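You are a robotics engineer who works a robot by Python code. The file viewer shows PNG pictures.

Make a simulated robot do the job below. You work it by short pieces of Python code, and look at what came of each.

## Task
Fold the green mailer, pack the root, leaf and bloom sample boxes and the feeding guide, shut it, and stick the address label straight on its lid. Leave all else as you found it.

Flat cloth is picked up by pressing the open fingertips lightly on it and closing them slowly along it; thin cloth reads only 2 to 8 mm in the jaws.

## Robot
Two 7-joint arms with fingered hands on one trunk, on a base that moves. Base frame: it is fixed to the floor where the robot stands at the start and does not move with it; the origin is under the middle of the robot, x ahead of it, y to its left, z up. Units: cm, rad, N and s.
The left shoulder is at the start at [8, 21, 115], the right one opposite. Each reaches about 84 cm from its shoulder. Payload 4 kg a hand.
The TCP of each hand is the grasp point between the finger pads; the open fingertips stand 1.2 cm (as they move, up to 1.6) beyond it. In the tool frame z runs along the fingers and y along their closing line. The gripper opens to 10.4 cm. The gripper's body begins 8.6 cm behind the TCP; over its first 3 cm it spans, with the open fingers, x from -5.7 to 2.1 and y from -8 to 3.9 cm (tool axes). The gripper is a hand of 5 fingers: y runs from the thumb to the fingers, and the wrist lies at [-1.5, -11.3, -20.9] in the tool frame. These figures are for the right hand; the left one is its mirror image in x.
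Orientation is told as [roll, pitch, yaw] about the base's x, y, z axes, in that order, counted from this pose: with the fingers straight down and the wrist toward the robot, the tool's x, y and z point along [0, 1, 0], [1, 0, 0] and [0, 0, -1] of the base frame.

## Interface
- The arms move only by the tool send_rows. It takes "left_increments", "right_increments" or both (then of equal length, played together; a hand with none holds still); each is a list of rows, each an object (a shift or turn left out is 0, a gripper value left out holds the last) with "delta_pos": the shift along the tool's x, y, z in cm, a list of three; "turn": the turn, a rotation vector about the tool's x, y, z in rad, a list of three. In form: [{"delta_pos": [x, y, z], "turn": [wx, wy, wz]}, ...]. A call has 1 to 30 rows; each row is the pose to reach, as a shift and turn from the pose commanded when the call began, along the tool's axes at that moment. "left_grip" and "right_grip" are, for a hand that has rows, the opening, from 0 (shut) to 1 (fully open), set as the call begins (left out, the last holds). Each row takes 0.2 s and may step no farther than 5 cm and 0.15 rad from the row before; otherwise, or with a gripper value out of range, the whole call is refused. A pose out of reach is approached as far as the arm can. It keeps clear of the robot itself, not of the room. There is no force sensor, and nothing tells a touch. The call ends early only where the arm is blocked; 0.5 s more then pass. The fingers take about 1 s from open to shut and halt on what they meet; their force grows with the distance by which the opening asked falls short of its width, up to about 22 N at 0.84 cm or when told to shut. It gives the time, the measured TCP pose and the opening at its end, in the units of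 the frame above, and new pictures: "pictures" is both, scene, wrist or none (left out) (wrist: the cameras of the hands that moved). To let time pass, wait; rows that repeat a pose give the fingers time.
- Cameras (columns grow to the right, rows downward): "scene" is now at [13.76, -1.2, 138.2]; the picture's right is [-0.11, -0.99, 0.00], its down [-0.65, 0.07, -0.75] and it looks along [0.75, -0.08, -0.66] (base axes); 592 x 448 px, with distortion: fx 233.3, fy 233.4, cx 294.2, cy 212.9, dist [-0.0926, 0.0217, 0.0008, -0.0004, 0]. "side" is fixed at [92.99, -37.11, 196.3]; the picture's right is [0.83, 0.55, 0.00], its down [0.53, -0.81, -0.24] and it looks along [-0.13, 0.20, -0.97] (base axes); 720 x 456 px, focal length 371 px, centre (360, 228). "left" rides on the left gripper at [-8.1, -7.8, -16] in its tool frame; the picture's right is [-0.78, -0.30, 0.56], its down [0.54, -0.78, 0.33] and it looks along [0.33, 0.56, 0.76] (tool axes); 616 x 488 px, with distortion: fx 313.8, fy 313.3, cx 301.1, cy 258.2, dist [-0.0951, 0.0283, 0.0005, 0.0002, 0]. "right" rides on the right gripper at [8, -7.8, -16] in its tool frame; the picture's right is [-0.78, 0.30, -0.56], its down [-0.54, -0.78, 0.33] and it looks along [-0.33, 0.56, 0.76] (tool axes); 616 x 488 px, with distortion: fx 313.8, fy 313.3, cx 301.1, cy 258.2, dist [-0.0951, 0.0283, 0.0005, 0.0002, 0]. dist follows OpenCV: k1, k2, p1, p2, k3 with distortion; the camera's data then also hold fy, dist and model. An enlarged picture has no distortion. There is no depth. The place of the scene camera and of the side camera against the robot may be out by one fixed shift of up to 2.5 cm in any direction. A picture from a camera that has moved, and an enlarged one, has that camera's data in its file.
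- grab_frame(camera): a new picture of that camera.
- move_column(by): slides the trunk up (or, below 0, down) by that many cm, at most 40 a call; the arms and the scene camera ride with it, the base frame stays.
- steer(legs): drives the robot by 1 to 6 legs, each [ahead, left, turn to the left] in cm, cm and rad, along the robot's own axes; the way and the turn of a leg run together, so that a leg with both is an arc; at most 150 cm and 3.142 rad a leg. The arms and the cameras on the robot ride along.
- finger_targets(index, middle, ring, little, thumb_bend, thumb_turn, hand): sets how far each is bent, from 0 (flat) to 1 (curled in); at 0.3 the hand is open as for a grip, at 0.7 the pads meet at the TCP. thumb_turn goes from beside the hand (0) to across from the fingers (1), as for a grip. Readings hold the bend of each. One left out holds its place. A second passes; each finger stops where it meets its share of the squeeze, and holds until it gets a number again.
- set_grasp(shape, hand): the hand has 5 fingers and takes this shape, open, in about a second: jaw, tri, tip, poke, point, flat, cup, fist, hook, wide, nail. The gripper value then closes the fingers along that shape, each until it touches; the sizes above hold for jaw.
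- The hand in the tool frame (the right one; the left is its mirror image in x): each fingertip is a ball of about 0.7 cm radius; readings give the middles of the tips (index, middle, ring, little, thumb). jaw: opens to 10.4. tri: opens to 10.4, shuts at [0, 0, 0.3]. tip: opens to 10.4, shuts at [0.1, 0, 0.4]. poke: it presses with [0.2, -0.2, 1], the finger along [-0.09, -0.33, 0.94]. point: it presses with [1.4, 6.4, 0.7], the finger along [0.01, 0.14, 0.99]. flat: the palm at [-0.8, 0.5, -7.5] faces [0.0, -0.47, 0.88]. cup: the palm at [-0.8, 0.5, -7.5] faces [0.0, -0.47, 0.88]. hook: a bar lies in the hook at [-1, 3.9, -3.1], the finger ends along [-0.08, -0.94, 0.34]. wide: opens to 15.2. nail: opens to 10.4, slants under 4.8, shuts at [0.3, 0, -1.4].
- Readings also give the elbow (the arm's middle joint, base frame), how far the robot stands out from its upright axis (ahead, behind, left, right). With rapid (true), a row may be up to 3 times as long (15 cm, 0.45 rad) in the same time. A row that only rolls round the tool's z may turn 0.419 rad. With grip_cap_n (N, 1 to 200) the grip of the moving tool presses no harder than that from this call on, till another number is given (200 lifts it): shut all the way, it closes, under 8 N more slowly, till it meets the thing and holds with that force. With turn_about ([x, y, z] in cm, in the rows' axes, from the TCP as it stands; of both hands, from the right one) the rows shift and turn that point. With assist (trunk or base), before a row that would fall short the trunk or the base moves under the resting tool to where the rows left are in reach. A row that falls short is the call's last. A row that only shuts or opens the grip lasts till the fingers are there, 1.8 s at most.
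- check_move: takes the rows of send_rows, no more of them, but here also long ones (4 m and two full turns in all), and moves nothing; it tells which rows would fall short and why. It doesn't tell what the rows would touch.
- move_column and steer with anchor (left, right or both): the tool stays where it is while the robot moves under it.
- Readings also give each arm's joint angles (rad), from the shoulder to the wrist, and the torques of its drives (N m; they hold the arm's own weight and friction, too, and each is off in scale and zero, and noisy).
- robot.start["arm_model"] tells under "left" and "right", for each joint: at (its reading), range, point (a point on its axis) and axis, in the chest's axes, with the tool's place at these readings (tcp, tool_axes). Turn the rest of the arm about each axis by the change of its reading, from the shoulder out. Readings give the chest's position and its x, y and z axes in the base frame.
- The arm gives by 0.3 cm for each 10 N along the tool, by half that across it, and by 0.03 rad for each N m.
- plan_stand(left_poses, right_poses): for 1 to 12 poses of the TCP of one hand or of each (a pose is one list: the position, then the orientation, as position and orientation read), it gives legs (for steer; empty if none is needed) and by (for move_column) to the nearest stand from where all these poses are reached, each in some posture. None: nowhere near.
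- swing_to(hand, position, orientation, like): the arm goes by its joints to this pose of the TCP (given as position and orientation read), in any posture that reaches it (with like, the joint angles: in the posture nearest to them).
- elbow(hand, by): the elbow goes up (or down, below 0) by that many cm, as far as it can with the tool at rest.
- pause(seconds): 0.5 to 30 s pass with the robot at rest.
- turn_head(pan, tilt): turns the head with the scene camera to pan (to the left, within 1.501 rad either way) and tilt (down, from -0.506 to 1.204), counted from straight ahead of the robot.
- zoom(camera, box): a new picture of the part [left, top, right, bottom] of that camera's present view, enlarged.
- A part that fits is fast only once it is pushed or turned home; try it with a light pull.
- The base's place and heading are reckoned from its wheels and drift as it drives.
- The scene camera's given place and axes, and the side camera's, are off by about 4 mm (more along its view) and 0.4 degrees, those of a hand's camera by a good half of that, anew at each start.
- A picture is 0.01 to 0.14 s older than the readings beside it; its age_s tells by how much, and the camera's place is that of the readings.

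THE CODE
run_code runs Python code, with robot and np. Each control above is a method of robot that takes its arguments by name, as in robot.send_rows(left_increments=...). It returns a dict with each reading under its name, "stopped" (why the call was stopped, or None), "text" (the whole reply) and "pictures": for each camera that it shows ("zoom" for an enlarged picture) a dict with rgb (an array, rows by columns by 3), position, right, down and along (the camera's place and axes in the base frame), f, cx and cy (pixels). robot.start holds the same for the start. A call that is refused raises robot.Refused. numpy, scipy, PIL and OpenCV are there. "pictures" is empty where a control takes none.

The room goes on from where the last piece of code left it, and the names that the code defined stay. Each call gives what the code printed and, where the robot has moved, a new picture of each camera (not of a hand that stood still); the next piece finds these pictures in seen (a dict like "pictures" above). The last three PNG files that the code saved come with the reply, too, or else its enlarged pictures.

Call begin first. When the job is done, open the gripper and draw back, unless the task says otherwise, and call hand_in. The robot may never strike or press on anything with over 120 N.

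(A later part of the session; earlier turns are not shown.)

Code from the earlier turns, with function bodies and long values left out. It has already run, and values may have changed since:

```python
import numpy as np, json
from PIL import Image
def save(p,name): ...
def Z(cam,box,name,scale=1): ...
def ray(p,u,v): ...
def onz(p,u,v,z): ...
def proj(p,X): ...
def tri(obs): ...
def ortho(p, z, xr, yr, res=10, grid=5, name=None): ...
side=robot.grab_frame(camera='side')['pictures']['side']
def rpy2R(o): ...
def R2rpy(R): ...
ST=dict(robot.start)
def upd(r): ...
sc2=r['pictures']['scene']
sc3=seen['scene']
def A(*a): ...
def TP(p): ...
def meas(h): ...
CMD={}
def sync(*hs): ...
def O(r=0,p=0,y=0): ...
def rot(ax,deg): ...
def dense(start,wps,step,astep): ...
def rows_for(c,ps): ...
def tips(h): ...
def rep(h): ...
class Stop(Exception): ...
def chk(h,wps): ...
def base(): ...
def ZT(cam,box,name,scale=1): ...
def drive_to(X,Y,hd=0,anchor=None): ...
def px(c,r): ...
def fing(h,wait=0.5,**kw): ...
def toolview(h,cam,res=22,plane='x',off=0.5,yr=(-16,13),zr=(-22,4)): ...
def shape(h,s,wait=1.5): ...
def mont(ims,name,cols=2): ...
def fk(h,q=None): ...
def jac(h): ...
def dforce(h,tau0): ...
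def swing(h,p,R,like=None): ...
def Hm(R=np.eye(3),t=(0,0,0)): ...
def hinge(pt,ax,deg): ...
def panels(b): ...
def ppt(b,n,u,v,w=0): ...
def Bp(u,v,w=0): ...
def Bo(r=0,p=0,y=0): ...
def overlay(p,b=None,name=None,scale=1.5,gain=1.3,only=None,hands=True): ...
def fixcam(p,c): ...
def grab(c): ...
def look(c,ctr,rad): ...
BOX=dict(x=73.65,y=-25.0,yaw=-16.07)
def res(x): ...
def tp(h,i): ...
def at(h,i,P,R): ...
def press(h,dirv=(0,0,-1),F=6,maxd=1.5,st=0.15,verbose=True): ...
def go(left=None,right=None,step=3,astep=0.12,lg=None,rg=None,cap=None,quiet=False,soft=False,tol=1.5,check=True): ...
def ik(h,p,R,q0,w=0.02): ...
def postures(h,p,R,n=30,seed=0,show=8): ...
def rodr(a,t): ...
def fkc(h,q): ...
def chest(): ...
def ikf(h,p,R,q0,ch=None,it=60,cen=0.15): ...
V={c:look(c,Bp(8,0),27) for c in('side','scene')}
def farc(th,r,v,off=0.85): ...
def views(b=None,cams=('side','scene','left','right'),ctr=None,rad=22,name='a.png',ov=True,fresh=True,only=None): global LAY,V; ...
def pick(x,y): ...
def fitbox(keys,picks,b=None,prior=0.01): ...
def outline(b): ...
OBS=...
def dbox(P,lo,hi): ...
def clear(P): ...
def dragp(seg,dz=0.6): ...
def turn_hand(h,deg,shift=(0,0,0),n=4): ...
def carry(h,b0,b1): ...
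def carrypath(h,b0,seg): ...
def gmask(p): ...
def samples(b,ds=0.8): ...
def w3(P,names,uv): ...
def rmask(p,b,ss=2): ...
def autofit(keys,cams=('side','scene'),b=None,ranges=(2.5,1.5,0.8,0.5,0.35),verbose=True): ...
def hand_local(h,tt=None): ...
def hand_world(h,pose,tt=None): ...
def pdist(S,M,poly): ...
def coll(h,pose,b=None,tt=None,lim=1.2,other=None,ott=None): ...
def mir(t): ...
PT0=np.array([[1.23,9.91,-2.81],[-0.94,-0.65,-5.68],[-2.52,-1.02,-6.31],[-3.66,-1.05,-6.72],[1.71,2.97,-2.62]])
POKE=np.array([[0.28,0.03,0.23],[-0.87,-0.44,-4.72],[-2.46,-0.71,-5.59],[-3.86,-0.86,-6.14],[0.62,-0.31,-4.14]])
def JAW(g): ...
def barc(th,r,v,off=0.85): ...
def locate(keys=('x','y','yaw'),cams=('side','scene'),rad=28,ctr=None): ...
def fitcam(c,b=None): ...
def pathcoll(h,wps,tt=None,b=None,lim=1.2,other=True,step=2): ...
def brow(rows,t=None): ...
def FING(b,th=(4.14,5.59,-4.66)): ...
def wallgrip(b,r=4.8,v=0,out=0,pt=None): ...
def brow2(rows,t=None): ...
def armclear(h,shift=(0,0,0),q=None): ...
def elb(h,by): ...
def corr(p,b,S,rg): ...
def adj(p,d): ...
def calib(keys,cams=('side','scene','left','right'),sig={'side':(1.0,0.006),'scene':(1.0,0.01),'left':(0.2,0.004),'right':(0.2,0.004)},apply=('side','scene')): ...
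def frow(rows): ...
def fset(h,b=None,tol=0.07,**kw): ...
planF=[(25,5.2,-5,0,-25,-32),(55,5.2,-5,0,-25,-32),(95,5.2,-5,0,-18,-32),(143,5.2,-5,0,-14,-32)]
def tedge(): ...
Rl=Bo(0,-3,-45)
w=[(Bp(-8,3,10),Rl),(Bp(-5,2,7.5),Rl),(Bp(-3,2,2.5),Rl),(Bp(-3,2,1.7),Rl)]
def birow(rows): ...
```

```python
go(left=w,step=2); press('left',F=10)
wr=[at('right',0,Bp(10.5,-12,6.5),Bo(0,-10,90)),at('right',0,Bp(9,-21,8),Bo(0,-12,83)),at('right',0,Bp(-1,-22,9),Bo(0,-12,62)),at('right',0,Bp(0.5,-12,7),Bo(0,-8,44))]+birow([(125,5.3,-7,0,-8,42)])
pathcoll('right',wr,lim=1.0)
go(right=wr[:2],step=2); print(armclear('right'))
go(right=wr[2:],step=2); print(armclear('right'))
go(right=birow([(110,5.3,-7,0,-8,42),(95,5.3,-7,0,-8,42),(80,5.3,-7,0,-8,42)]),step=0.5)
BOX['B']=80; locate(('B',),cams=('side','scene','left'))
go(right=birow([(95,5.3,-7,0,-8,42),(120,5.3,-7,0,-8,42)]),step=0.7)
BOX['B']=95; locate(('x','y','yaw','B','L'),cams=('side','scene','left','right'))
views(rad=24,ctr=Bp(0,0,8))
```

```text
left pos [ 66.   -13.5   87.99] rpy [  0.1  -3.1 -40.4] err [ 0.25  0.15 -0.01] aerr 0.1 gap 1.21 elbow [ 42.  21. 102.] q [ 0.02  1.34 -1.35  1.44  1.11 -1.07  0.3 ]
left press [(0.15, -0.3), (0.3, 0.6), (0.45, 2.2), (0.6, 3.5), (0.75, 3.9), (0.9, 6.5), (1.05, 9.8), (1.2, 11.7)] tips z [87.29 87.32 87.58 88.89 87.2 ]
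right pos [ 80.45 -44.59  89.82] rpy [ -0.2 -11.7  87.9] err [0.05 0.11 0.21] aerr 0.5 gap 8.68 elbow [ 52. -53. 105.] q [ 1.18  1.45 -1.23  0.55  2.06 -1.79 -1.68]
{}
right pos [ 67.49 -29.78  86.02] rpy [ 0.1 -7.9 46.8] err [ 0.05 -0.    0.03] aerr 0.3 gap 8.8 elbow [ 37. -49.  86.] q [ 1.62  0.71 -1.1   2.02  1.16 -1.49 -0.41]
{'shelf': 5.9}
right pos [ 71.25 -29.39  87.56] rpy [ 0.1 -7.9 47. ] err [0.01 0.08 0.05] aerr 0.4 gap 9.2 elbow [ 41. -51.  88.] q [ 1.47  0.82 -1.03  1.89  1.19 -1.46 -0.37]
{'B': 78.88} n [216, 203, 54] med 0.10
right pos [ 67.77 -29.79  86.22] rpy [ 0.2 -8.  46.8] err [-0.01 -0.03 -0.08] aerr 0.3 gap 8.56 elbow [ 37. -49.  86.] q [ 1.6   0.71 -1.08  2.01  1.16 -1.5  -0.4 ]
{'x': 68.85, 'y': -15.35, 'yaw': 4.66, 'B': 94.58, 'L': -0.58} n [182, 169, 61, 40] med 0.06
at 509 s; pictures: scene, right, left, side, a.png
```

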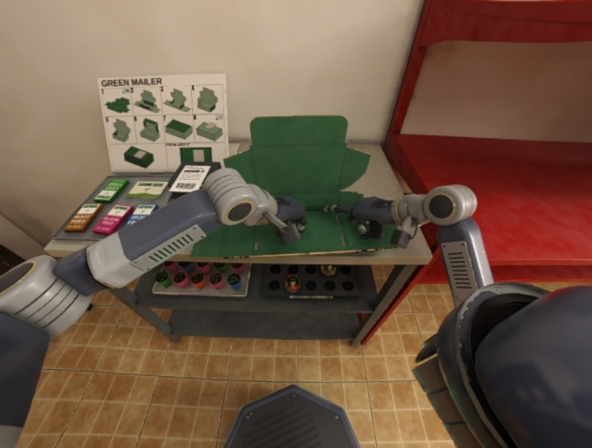

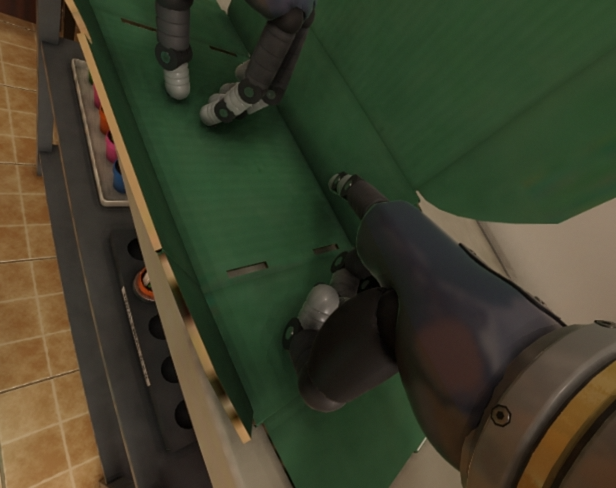

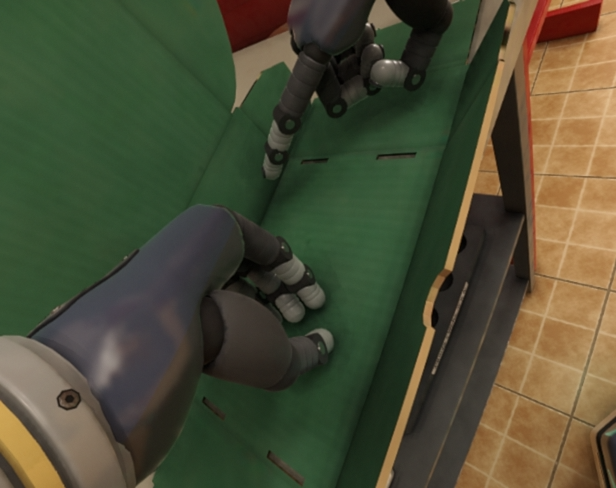

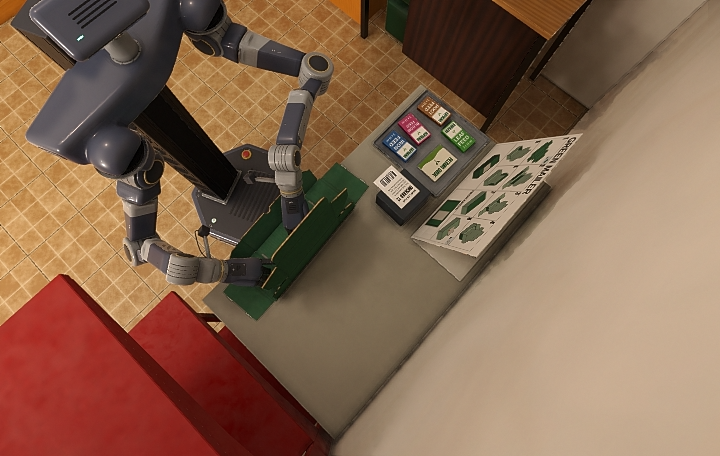

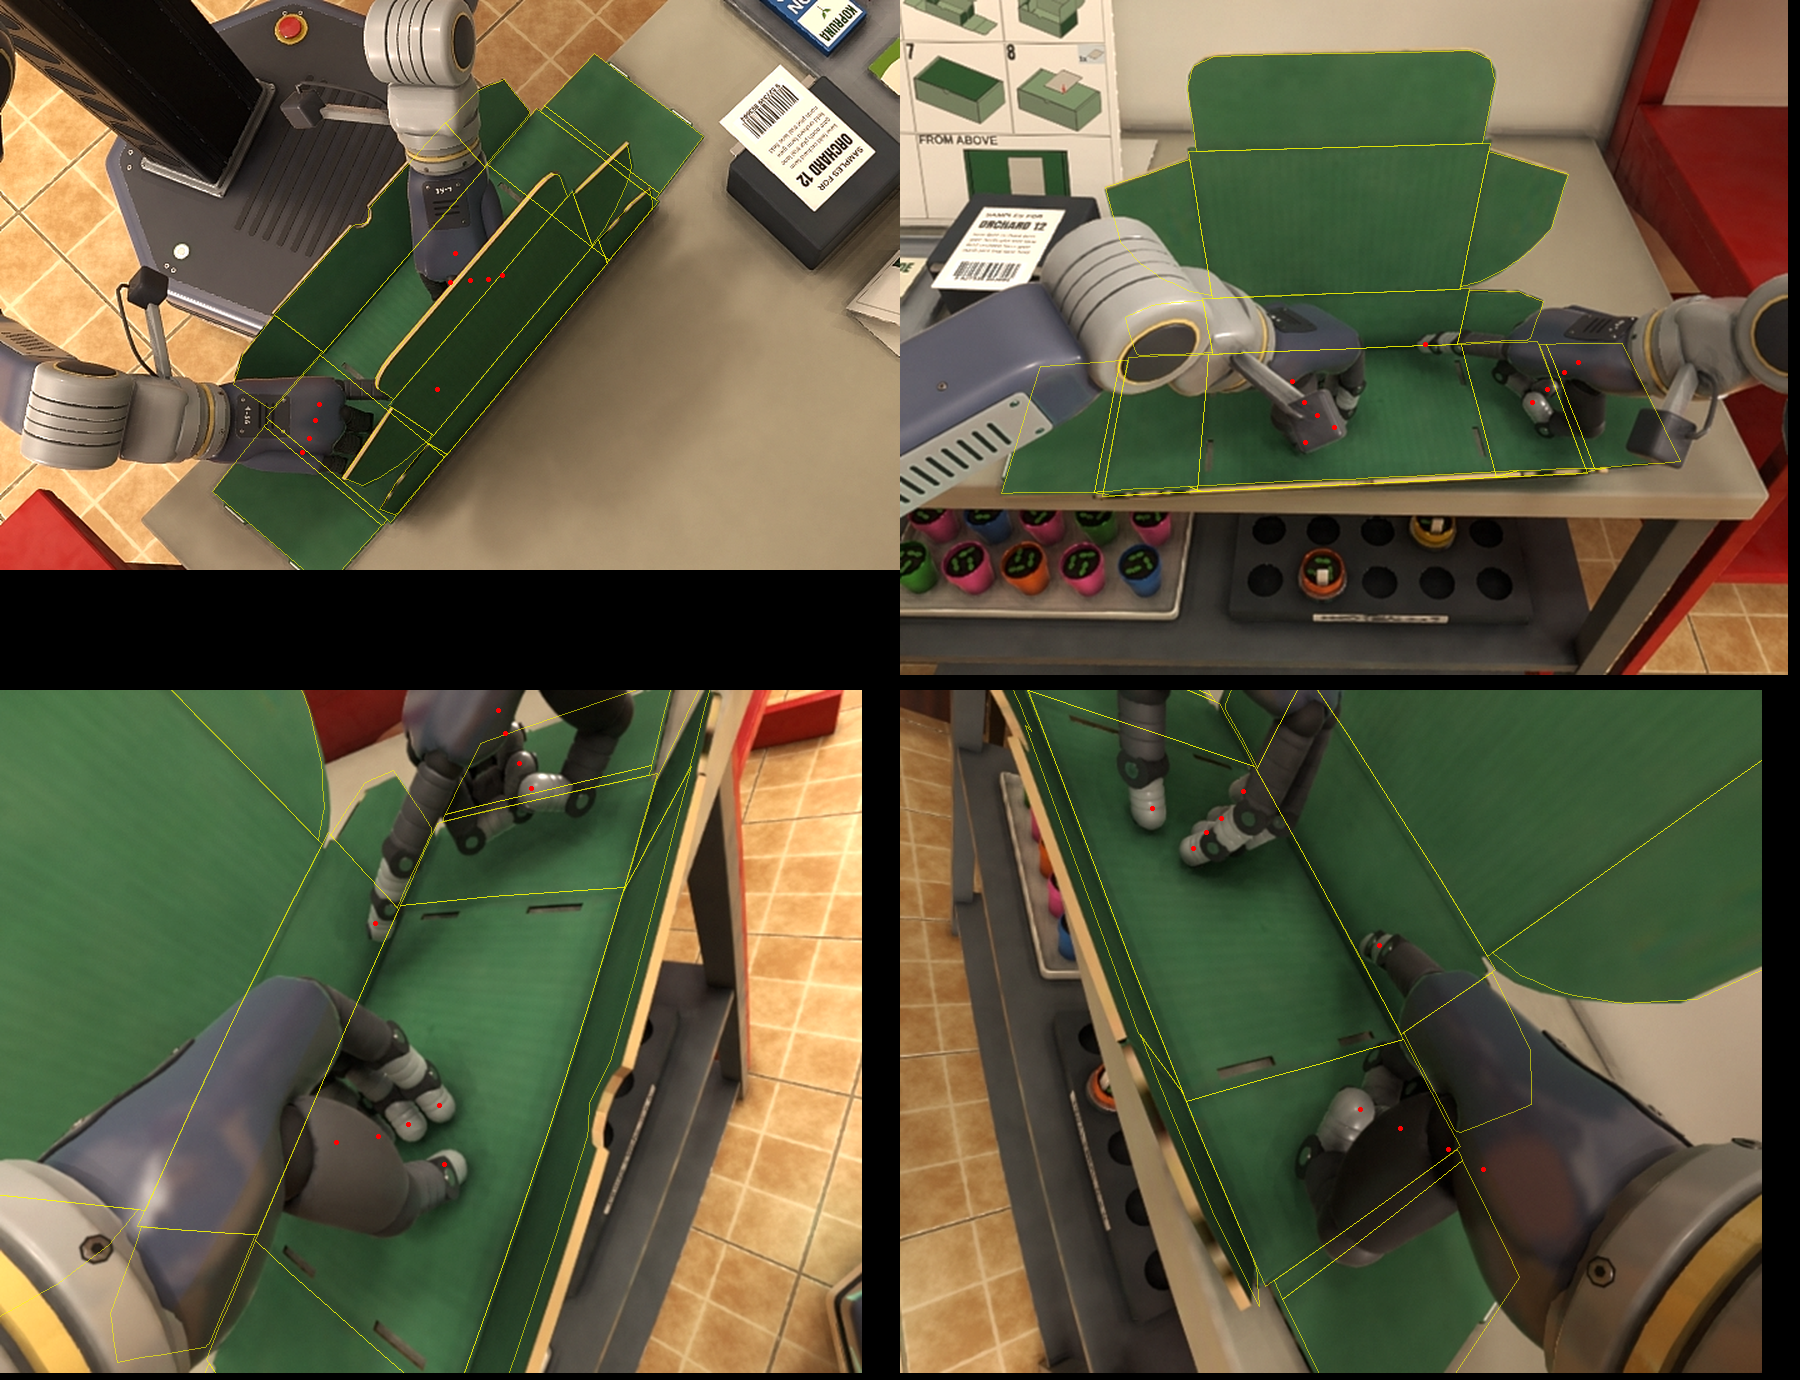

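```python
elb('right',10)
go(right=birow([(100,5.3,-7,0,-8,42),(85,5.3,-7,0,-8,42),(72.5,5.3,-7,0,-8,42)]),step=0.5); print(armclear('right'))
go(right=birow([(90,5.3,-7,0,-8,42),(115,5.3,-7,0,-8,42)]),step=0.7)
BOX['B']=90; locate(('x','y','yaw','B','L'),cams=('side','scene','left','right'))
upd(robot.pause(seconds=8)); locate(('x','y','yaw','B','L'),cams=('side','scene','left','right'))
views(rad=24,ctr=Bp(0,0,8),cams=('side','scene'))
```

```text
right pos [ 67.78 -29.8   86.24] rpy [ 0.  -7.8 46.8] err [0. 0. 0.] aerr 0.0 gap 8.56 elbow [ 36. -58.  96.] q [ 1.76  1.1  -1.45  2.01  1.39 -1.11 -0.28]
right pos [ 71.93 -29.32  87.69] rpy [-0.1 -8.4 46.7] err [0.03 0.04 0.24] aerr 0.4 gap 8.42 elbow [ 40. -57.  97.] q [ 1.61  1.15 -1.37  1.87  1.41 -1.11 -0.28]
{}
right pos [ 68.1  -29.65  86.63] rpy [-0.1 -8.2 46.4] err [-0.02  0.03  0.05] aerr 0.4 gap 8.54 elbow [ 36. -58.  96.] q [ 1.74  1.11 -1.43  2.    1.39 -1.11 -0.26]
{'x': 68.84, 'y': -15.33, 'yaw': 4.65, 'B': 88.99, 'L': 0.33} n [185, 169, 54, 38] med 0.06
{'x': 68.84, 'y': -15.34, 'yaw': 4.64, 'B': 89.07, 'L': 0.19} n [183, 161, 59, 40] med 0.05
at 523 s; pictures: scene, right, side, a.png
```

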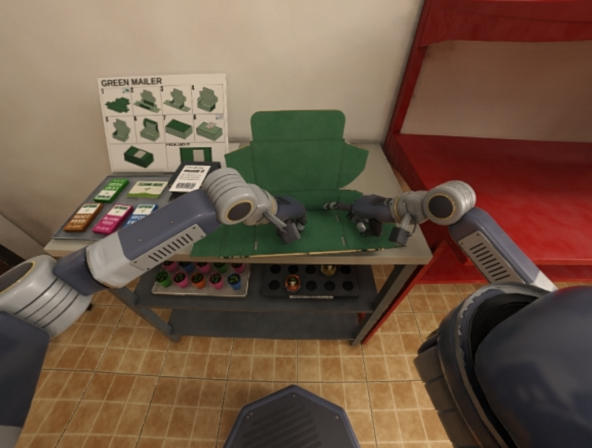

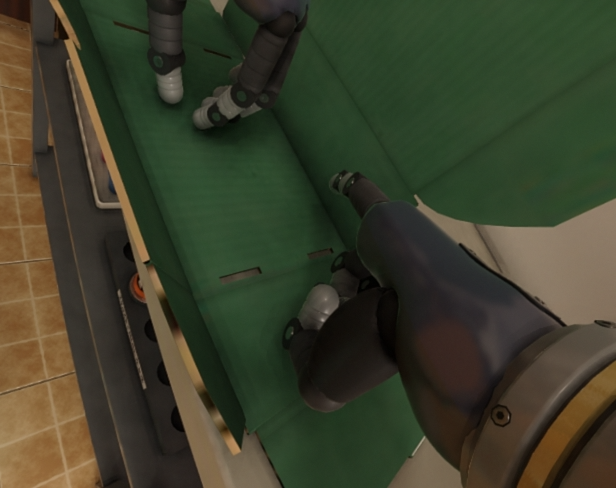

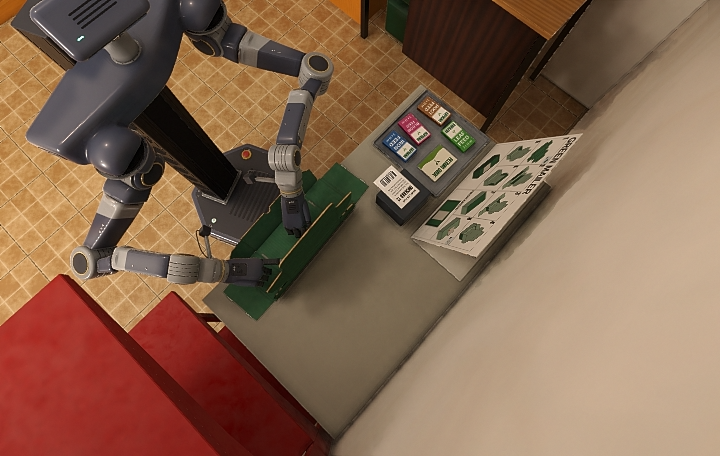

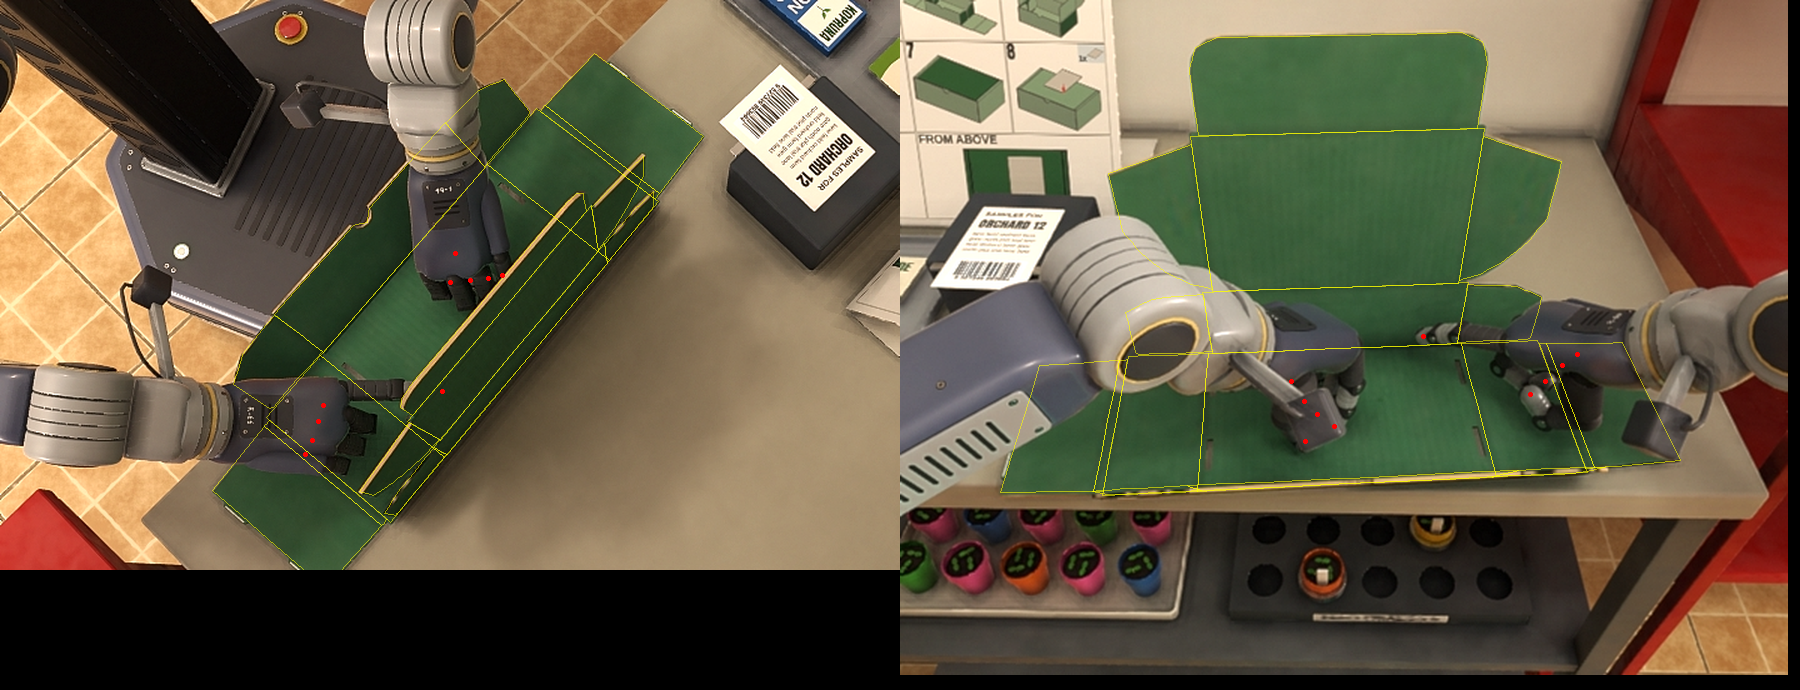

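```python
def mind(h,pose,b,tt,names=None,excl=('base',),skiptips=False):
    S,Lb=hand_world(h,pose,tt); m=99;w=None
    for n,(M,poly) in panels(b).items():
        if n in excl or (names and n not in names): continue
        d=pdist(S,M,poly)
        if skiptips: d=np.where(np.char.endswith(Lb,'T'),99,d)
        if d.min()<m: m=d.min();w=n+'-'+Lb[d.argmin()]
    return round(float(m),2),w
res_=[]
bb=dict(BOX,F=140)
for nm,tt in(('jaw',JAW(0.12)),('poke',POKE)):
  for u in(0,0.7,1.4,2.1):
    for yw in(70,80,90,100):
      for rl in(-10,0,10):
        ps=at('right',tt[0],Bp(u,-1,0.85),rot('z',BOX['yaw'])@rot('y',rl)@O(0,0,yw))
        res_.append((mind('right',ps,bb,tt,names=['F','B','L','T','Dr','EBr','EFr']),nm,u,yw,rl))
res_.sort(key=lambda r:-r[0][0]); print(*res_[:10],sep='\n')
```

```text
((1.27, 'F-thumb1'), 'poke', 1.4, 90, -10)
((1.07, 'F-index1'), 'poke', 1.4, 100, -10)
((0.99, 'L-wrist'), 'poke', 2.1, 100, -10)
((0.96, 'F-index1'), 'jaw', 0.7, 90, -10)
((0.91, 'L-palm'), 'jaw', 0, 90, 0)
((0.83, 'L-palm'), 'poke', 2.1, 90, -10)
((0.74, 'B-littleT'), 'jaw', 1.4, 100, -10)
((0.71, 'F-index1'), 'jaw', 0.7, 100, -10)
((0.65, 'F-thumb2'), 'poke', 0, 90, 0)
((0.64, 'B-littleT'), 'jaw', 1.4, 90, -10)
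at 523 s; pictures: none, as the robot has not moved
```

```python
BOX['L']=0
w=[at('right',0,Bp(1,-12,7),Bo(0,-8,44)),at('right',0,Bp(-3,-16,13),Bo(0,-8,55))]; pathcoll('right',w); go(right=w,step=2)
Rl=CMD['left'][1]; go(left=[(Bp(-3,2,2.5),Rl),(Bp(-4,2,8),Rl),(Bp(-16,8,13),Bo(0,-8,-45))],step=2)
shape('right','jaw',0); shape('left','poke',1.5); go(right=CMD['right'],rg=0.12,quiet=True); fset('left',index=0.0)
RH=at('right',JAW(0.12)[0],Bp(0.2,-1,1.45),rot('z',BOX['yaw'])@rot('y',-2)@O(0,0,90))
w=[(Bp(-2,-8,11),Bo(0,0,80)),(RH[0]+A(-0.5,0,7),RH[1]),RH]; pathcoll('right',w,lim=0.8)
go(right=w,step=2); print(armclear('right')); press('right',F=16)
planF=[(42,5.3,-2.6,0,-20,-40),(56,5.2,-2.6,0,-20,-38),(75,5.2,-2.6,0,-20,-36),(95,5.2,-2.6,0,-18,-34),(118,5.2,-2.6,0,-14,-32),(140,5.1,-2.6,0,-8,-32)]
for row,ps in zip(planF,frow(planF)): print(row[0],coll('left',ps,dict(BOX,F=max(57,row[0])),other=CMD['right']))
w=[at('left',0,Bp(-14,0,10),Bo(0,-20,-42)),at('left',0,Bp(-13.5,-2,4),Bo(0,-20,-42))]+frow(planF[:1])
go(left=w,step=2)
go(left=frow(planF[1:5]),step=0.6,astep=0.05)
BOX['F']=116; views(rad=24,ctr=Bp(0,0,8))
```

```text
7 [ 63.95 -39.06  94.31] UPPER-wrist 2.0
  8 [ 63.53 -40.09  95.51] UPPER-wrist 0.8
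right pos [ 63.4  -40.04  95.6 ] rpy [-0.3 -8.1 59.5] err [-0.13  0.05  0.09] aerr 0.4 gap 8.54 elbow [ 36. -57.  94.] q [ 1.78  1.07 -0.88  1.83  1.75 -1.72 -0.67]
left pos [52.52 -8.65 99.28] rpy [  0.2  -7.5 -40.2] err [ 0.27  0.01 -0.02] aerr 0.6 gap 1.5 elbow [ 38.  28. 106.] q [ 0.33  1.47 -1.13  2.04  1.25 -1.35  0.57]
left bend [0.0, 0.93, 0.95, 0.96, 1.0, 1.0] tips [[-1.17, 9.87, -2.85], [0.92, -0.36, -4.78], [2.49, -0.69, -5.56], [3.69, -0.9, -6.24], [-0.55, -0.3, -4.16]]
  0 [ 63.97 -38.24  95.71] UPPER-wrist 0.3
  1 [ 64.41 -36.4   95.91] UPPER-wrist -0.1
  2 [ 64.85 -34.55  96.11] UPPER-wrist 0.1
  3 [ 65.29 -32.71  96.31] UPPER-wrist 1.0
  4 [ 65.73 -30.86  96.5 ] UPPER-wrist 2.4
  16 [ 69.81 -17.59  88.14] base-indexT 0.6; TABLE-indexT 0.8
STOPPED stopped in row 17 (right hand): the arm was blocked; the commanded pose is now the measured one ['stopped in row 17 (right hand): the arm was blocked; the commanded pose is now the measured one']
right pos [ 69.48 -17.57  89.83] rpy [-2.4  0.2 94.5] err [-0.33  0.02  1.69] aerr 0.5 gap 1.24 elbow [ 53. -50.  98.] q [ 1.04  1.19 -1.13  1.6   1.62 -1.52 -0.8 ]
Traceback (most recent call last):
  File "code69", line 7, in <module>
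    go(right=w,step=2); print(armclear('right')); press('right',F=16)
    ~~^^^^^^^^^^^^^^^^
  File "code17", line 27, in go
    raise Stop(r['stopped'])
Stop: stopped in row 17 (right hand): the arm was blocked; the commanded pose is now the measured one
at 549 s; pictures: scene, right, left, side
```

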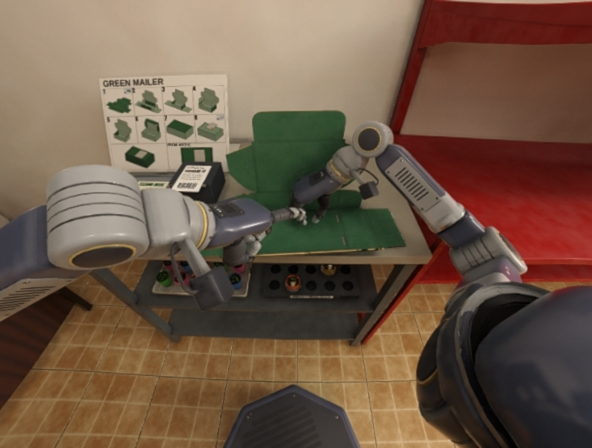

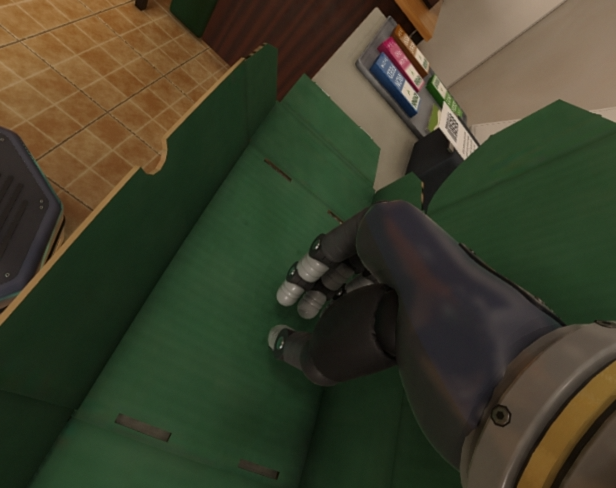

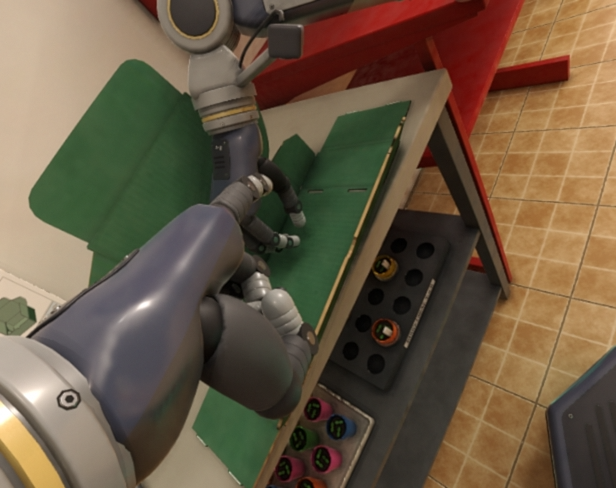

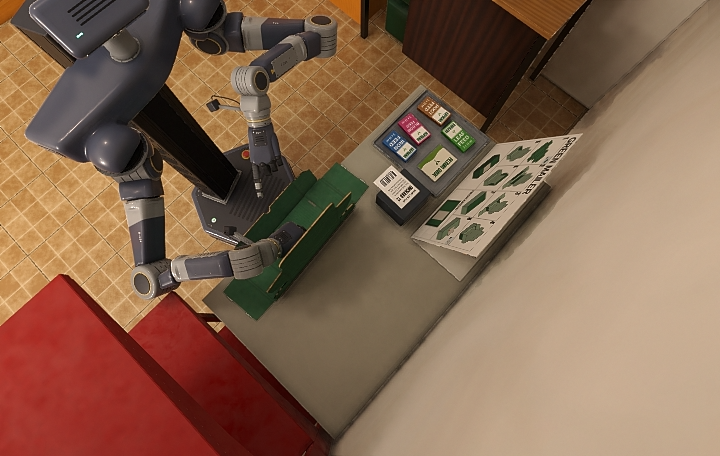

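```python
print(armclear('right'),ST['right_joint torques'],fk('right')[0])
p1=ZT('side',[100,230,230,340],'a.png',1.2); p2=ZT('scene',[400,180,560,330],'b.png',1.4)
elb('right',9); print(armclear('right'))
p3=grab('scene'); p3z=fixcam(robot.zoom(camera='scene',box=[380,0,592,160])['pictures']['zoom'],'scene'); Image.fromarray(p3z['rgb']).resize((888,675)).save('c.png')
```

```text
{'shelf': 3.6, 'L': 3.8, 'T': 3.3, 'Dr': 3.9} [-1.34, 10.3, 4.46, 2.05, 0.68, 0.59, 0.06] [[ 31.77 -31.1  116.87]
 [ 31.8  -31.11 109.87]
 [ 38.45 -36.18 106.56]
 [ 52.63 -49.28  98.03]
 [ 57.34 -42.02 102.66]
 [ 70.57 -28.92 110.99]
 [ 70.5  -24.73 105.38]]
right pos [ 69.56 -17.3   89.54] rpy [-2.5  0.2 94.6] err [0. 0. 0.] aerr 0.0 gap 1.24 elbow [ 53. -50.  98.] q [ 1.05  1.19 -1.15  1.6   1.63 -1.5  -0.81]
{'shelf': 3.8, 'L': 3.5, 'T': 3.0, 'Dr': 3.6}
at 550 s; pictures: scene, side, a.png, b.png, c.png
```

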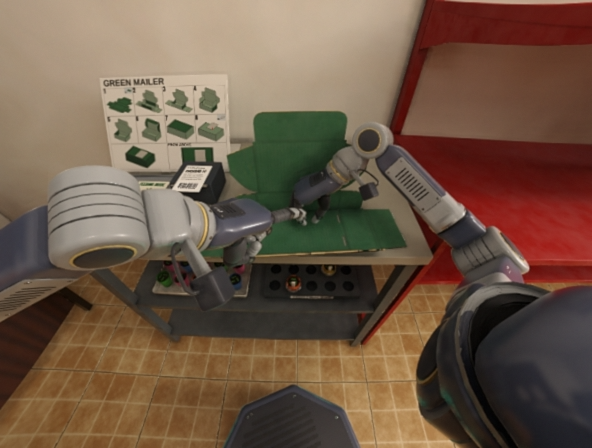

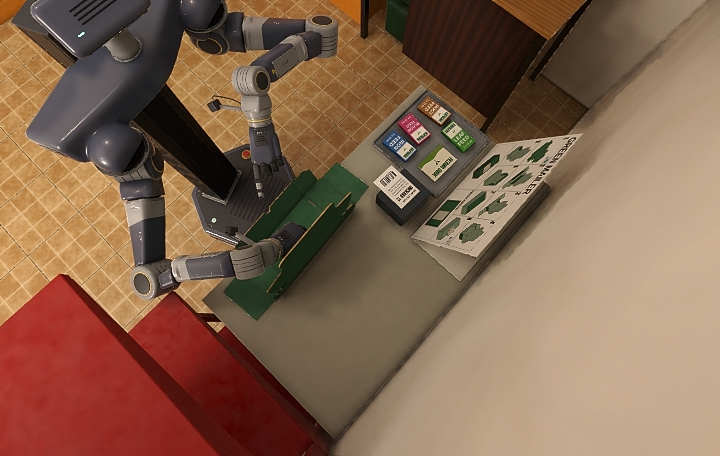

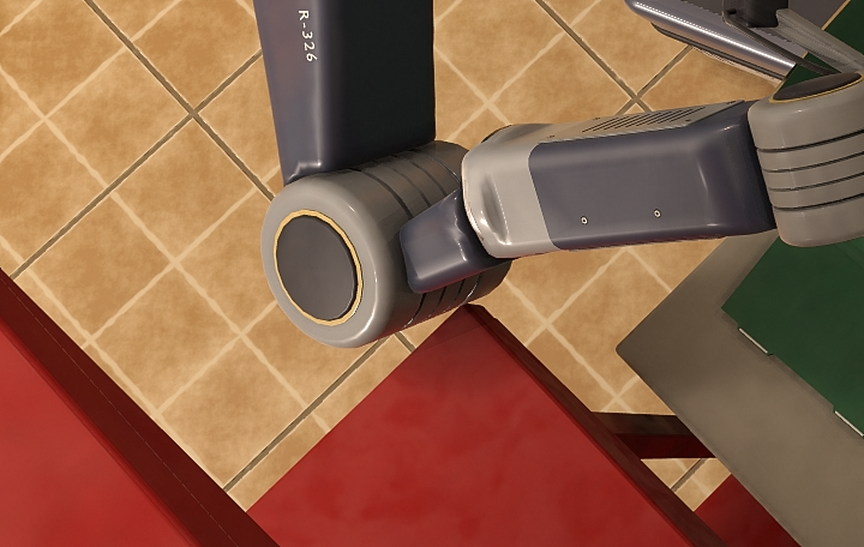

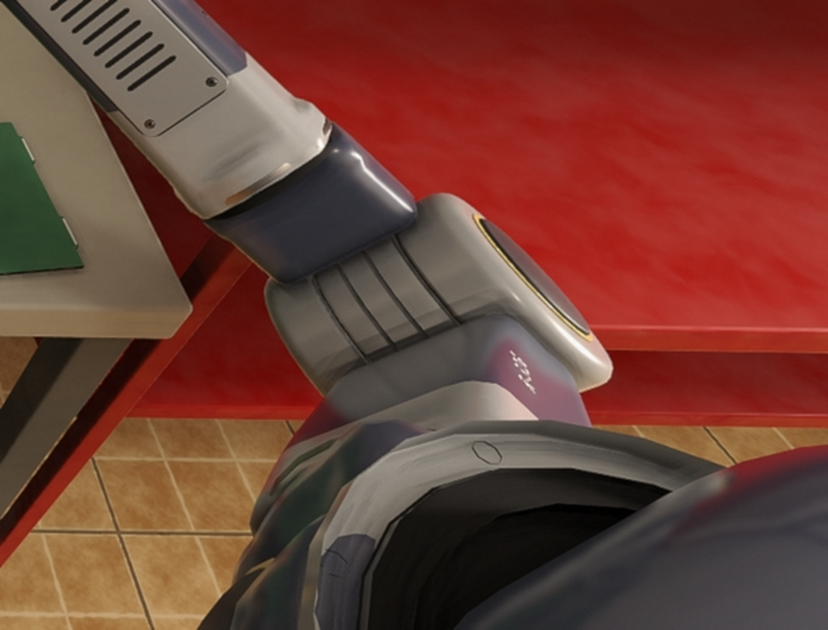

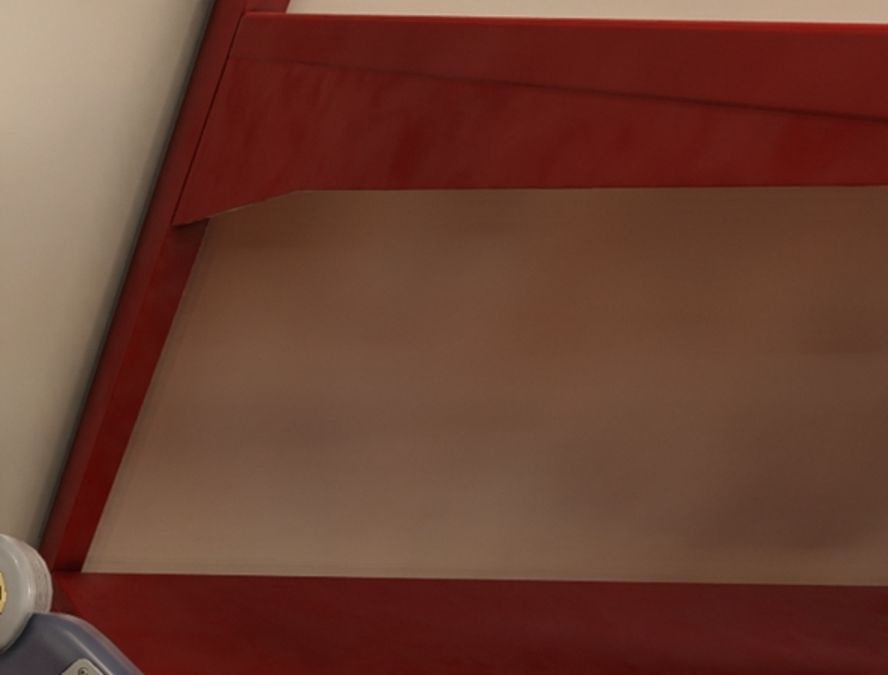

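```python
p,R=CMD['right']; go(right=(p+A(-0.7,0,5),R),step=1.5); print(ST['right_joint torques'])
r=upd(robot.elbow(hand='right',by=9)); sync('right'); rep('right'); print(r['stopped']); print([l for l in r['text'].split('\n') if 'elbow' in l])
print('lower shelf corner',tri([(fixcam(side,'side'),172,291),(fixcam(robot.grab_frame(camera='scene')['pictures']['scene'],'scene'),459,262)]))
ZT('scene',[400,200,520,310],'b.png',1.4)
```

```text
right pos [ 69.06 -17.72  94.6 ] rpy [-2.2 -0.2 94.5] err [ 0.19 -0.41  0.06] aerr 0.5 gap 1.24 elbow [ 54. -50. 100.] q [ 1.02  1.29 -1.05  1.62  1.71 -1.58 -0.72]
[1.62, 11.17, 4.27, 0.54, 0.66, 0.6, 0.08]
right pos [ 69.08 -17.73  94.61] rpy [-2.2 -0.2 94.5] err [0. 0. 0.] aerr 0.0 gap 1.24 elbow [ 53. -53. 110.] q [ 1.14  1.59 -1.38  1.62  2.03 -1.27 -0.81]
None
['left_elbow: [41.8, 21.98, 106.57]', 'right_elbow: [43.06, -61.47, 110.0]']
lower shelf corner (array([ 56.18, -49.74,  92.12]), [0.73, 0.73])
at 552 s; pictures: scene, right, left, side, b.png
```

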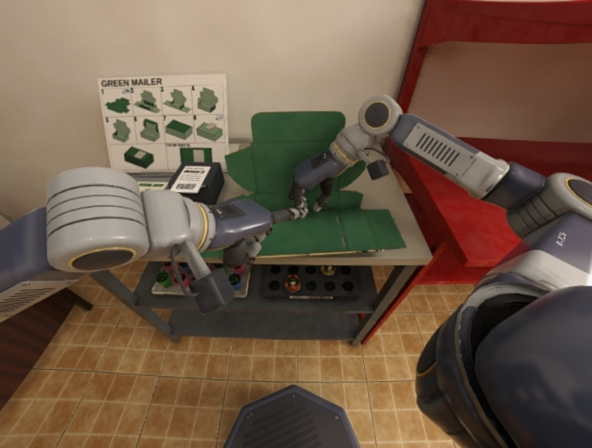

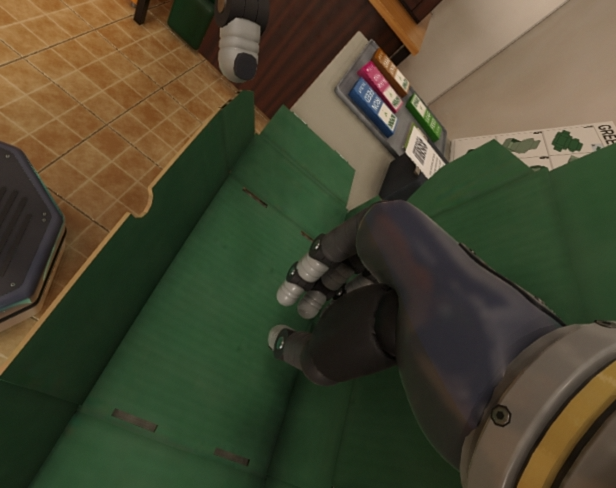

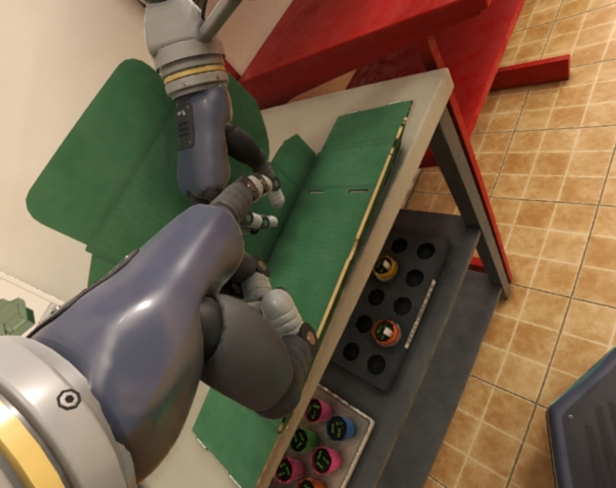

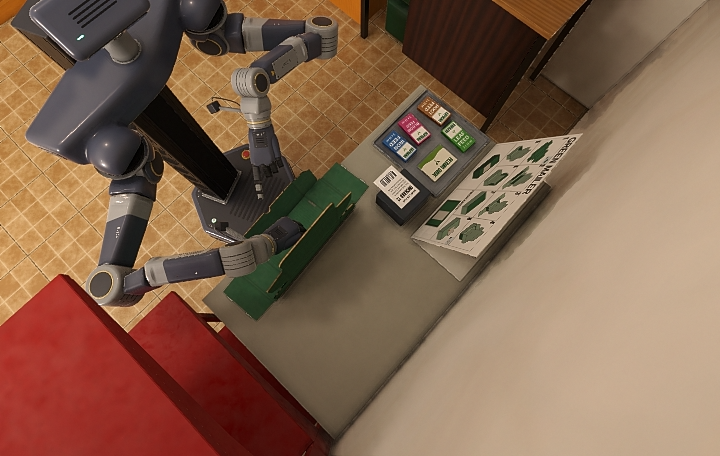

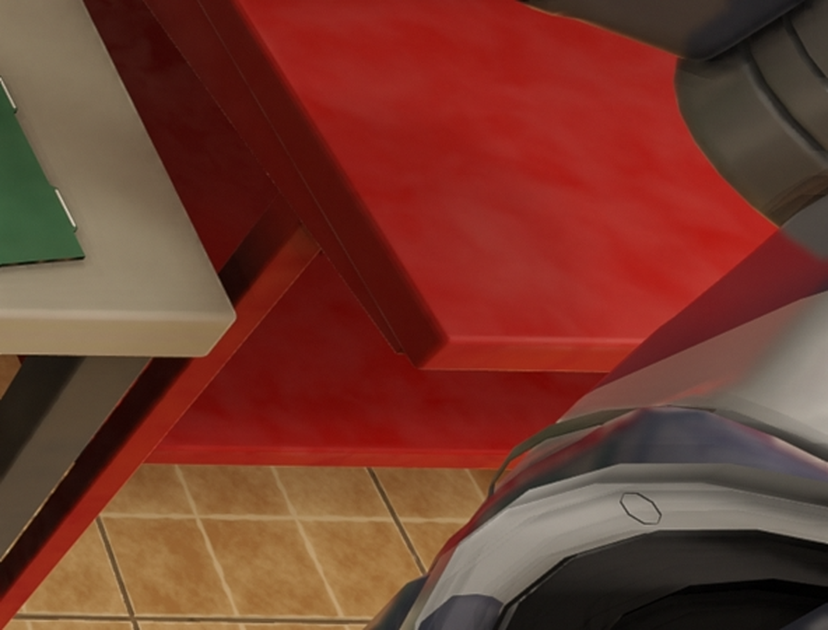

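```python
zs=fixcam(robot.zoom(camera='scene',box=[400,200,520,310])['pictures']['zoom'],'scene')
zd=fixcam(robot.zoom(camera='side',box=[100,230,230,340])['pictures']['zoom'],'side')
print('lower',tri([(zs,447/1.4,337/1.4),(zd,468/1.2,303/1.2)]))
def ony(p,u,v,y):
    o,d=ray(p,u,v); return o+d*(y-o[1])/d[1]
print('bracket',ony(p3z,175/1.5,225/1.5,-50),ony(p3z,300/1.5,191/1.5,-50),ony(p3z,245/1.5,14/1.5,-50))
s2=fixcam(sc2,'left'); print(ony(s2,362,170,-50),ony(s2,362,178,-50),ony(s2,305,173,-50))
s3=fixcam(sc3,'left'); print(ony(s3,447,72,-50),ony(s3,447,83,-50),ony(s3,400,80,-50))
```

```text
lower (array([ 56.09, -50.19,  93.08]), [0.11, 0.11])
bracket [110.78 -50.   120.77] [ 95.5  -50.   124.69] [111.04 -50.   132.08]
[ 55.91 -50.   132.17] [ 55.65 -50.   130.14] [ 82.75 -50.   126.97]
[ 58.62 -50.   131.16] [ 57.62 -50.   129.11] [ 73.78 -50.   126.67]
at 552 s; pictures: 837_zoom.png, 838_zoom.png
```

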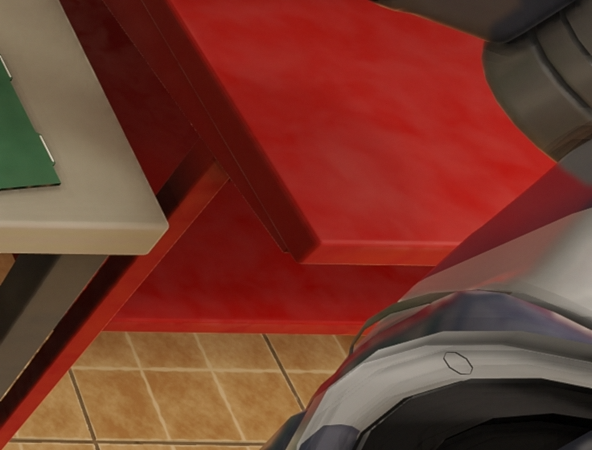

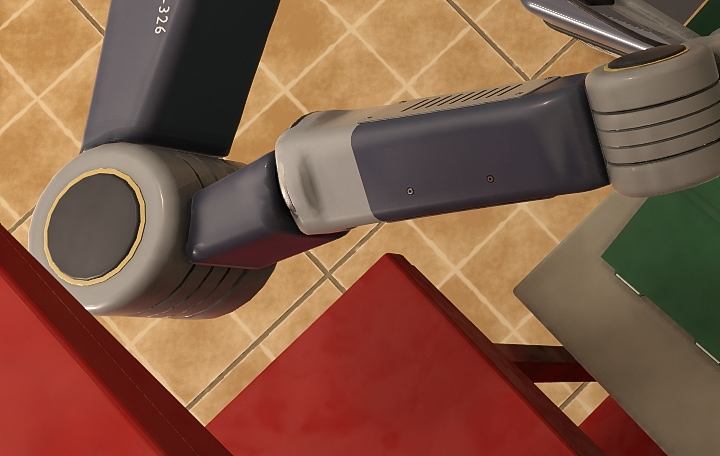

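```python
import inspect
names=[k for k,v in globals().items() if callable(v) and getattr(v,'__module__',None) in ('__main__',None,'builtins') and not k.startswith('_')]
print(BOX); print(OBS)
OBS['shelf']=((55.8,-200,78),(115,-49.9,93.3))
print(names)
views(); 
```

```text
{'x': 68.84, 'y': -15.34, 'yaw': 4.64, 'F': 59.02, 'z': 86.3, 'roll': 0, 'pitch': 0, 'B': 89.07, 'L': 0}
{'holder': ((78, 8, 86), (89.5, 22, 95)), 'label': ((74.5, 10, 92), (86, 20, 96)), 'card': ((92, 7, 86), (113, 52, 118)), 'shelf': ((53, -200, 78), (115, -51.3, 88.3)), 'tray': ((64, 22, 86), (93, 50, 88)), 'table': ((np.float64(61.41321178802219), -48.2, 82.5), (114, 50, 86.2)), 'upper': ((55.5, -200, 120), (115, -49.5, 133))}
['save', 'Z', 'ray', 'onz', 'proj', 'tri', 'ortho', 'rpy2R', 'R2rpy', 'upd', 'meas', 'A', 'TP', 'sync', 'O', 'rot', 'dense', 'rows_for', 'tips', 'rep', 'Stop', 'go', 'chk', 'base', 'grab', 'ZT', 'drive_to', 'px', 'fing', 'toolview', 'shape', 'mont', 'fk', 'jac', 'dforce', 'swing', 'Hm', 'hinge', 'panels', 'ppt', 'Bp', 'Bo', 'overlay', 'fixcam', 'look', 'res', 'tp', 'at', 'press', 'ik', 'postures', 'rodr', 'fkc', 'chest', 'ikf', 'farc', 'views', 'pick', 'fitbox', 'outline', 'dbox', 'clear', 'wallgrip', 'dragp', 'turn_hand', 'carry', 'carrypath', 'gmask', 'samples', 'w3', 'rmask', 'autofit', 'hand_local', 'hand_world', 'pdist', 'coll', 'mir', 'JAW', 'barc', 'locate', 'fitcam', 'pathcoll', 'brow', 'FING', 'fset', 'brow2', 'armclear', 'elb', 'corr', 'adj', 'calib', 'frow', 'tedge', 'birow', 'mind', 'ony']
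at 552 s; pictures: a.png
```

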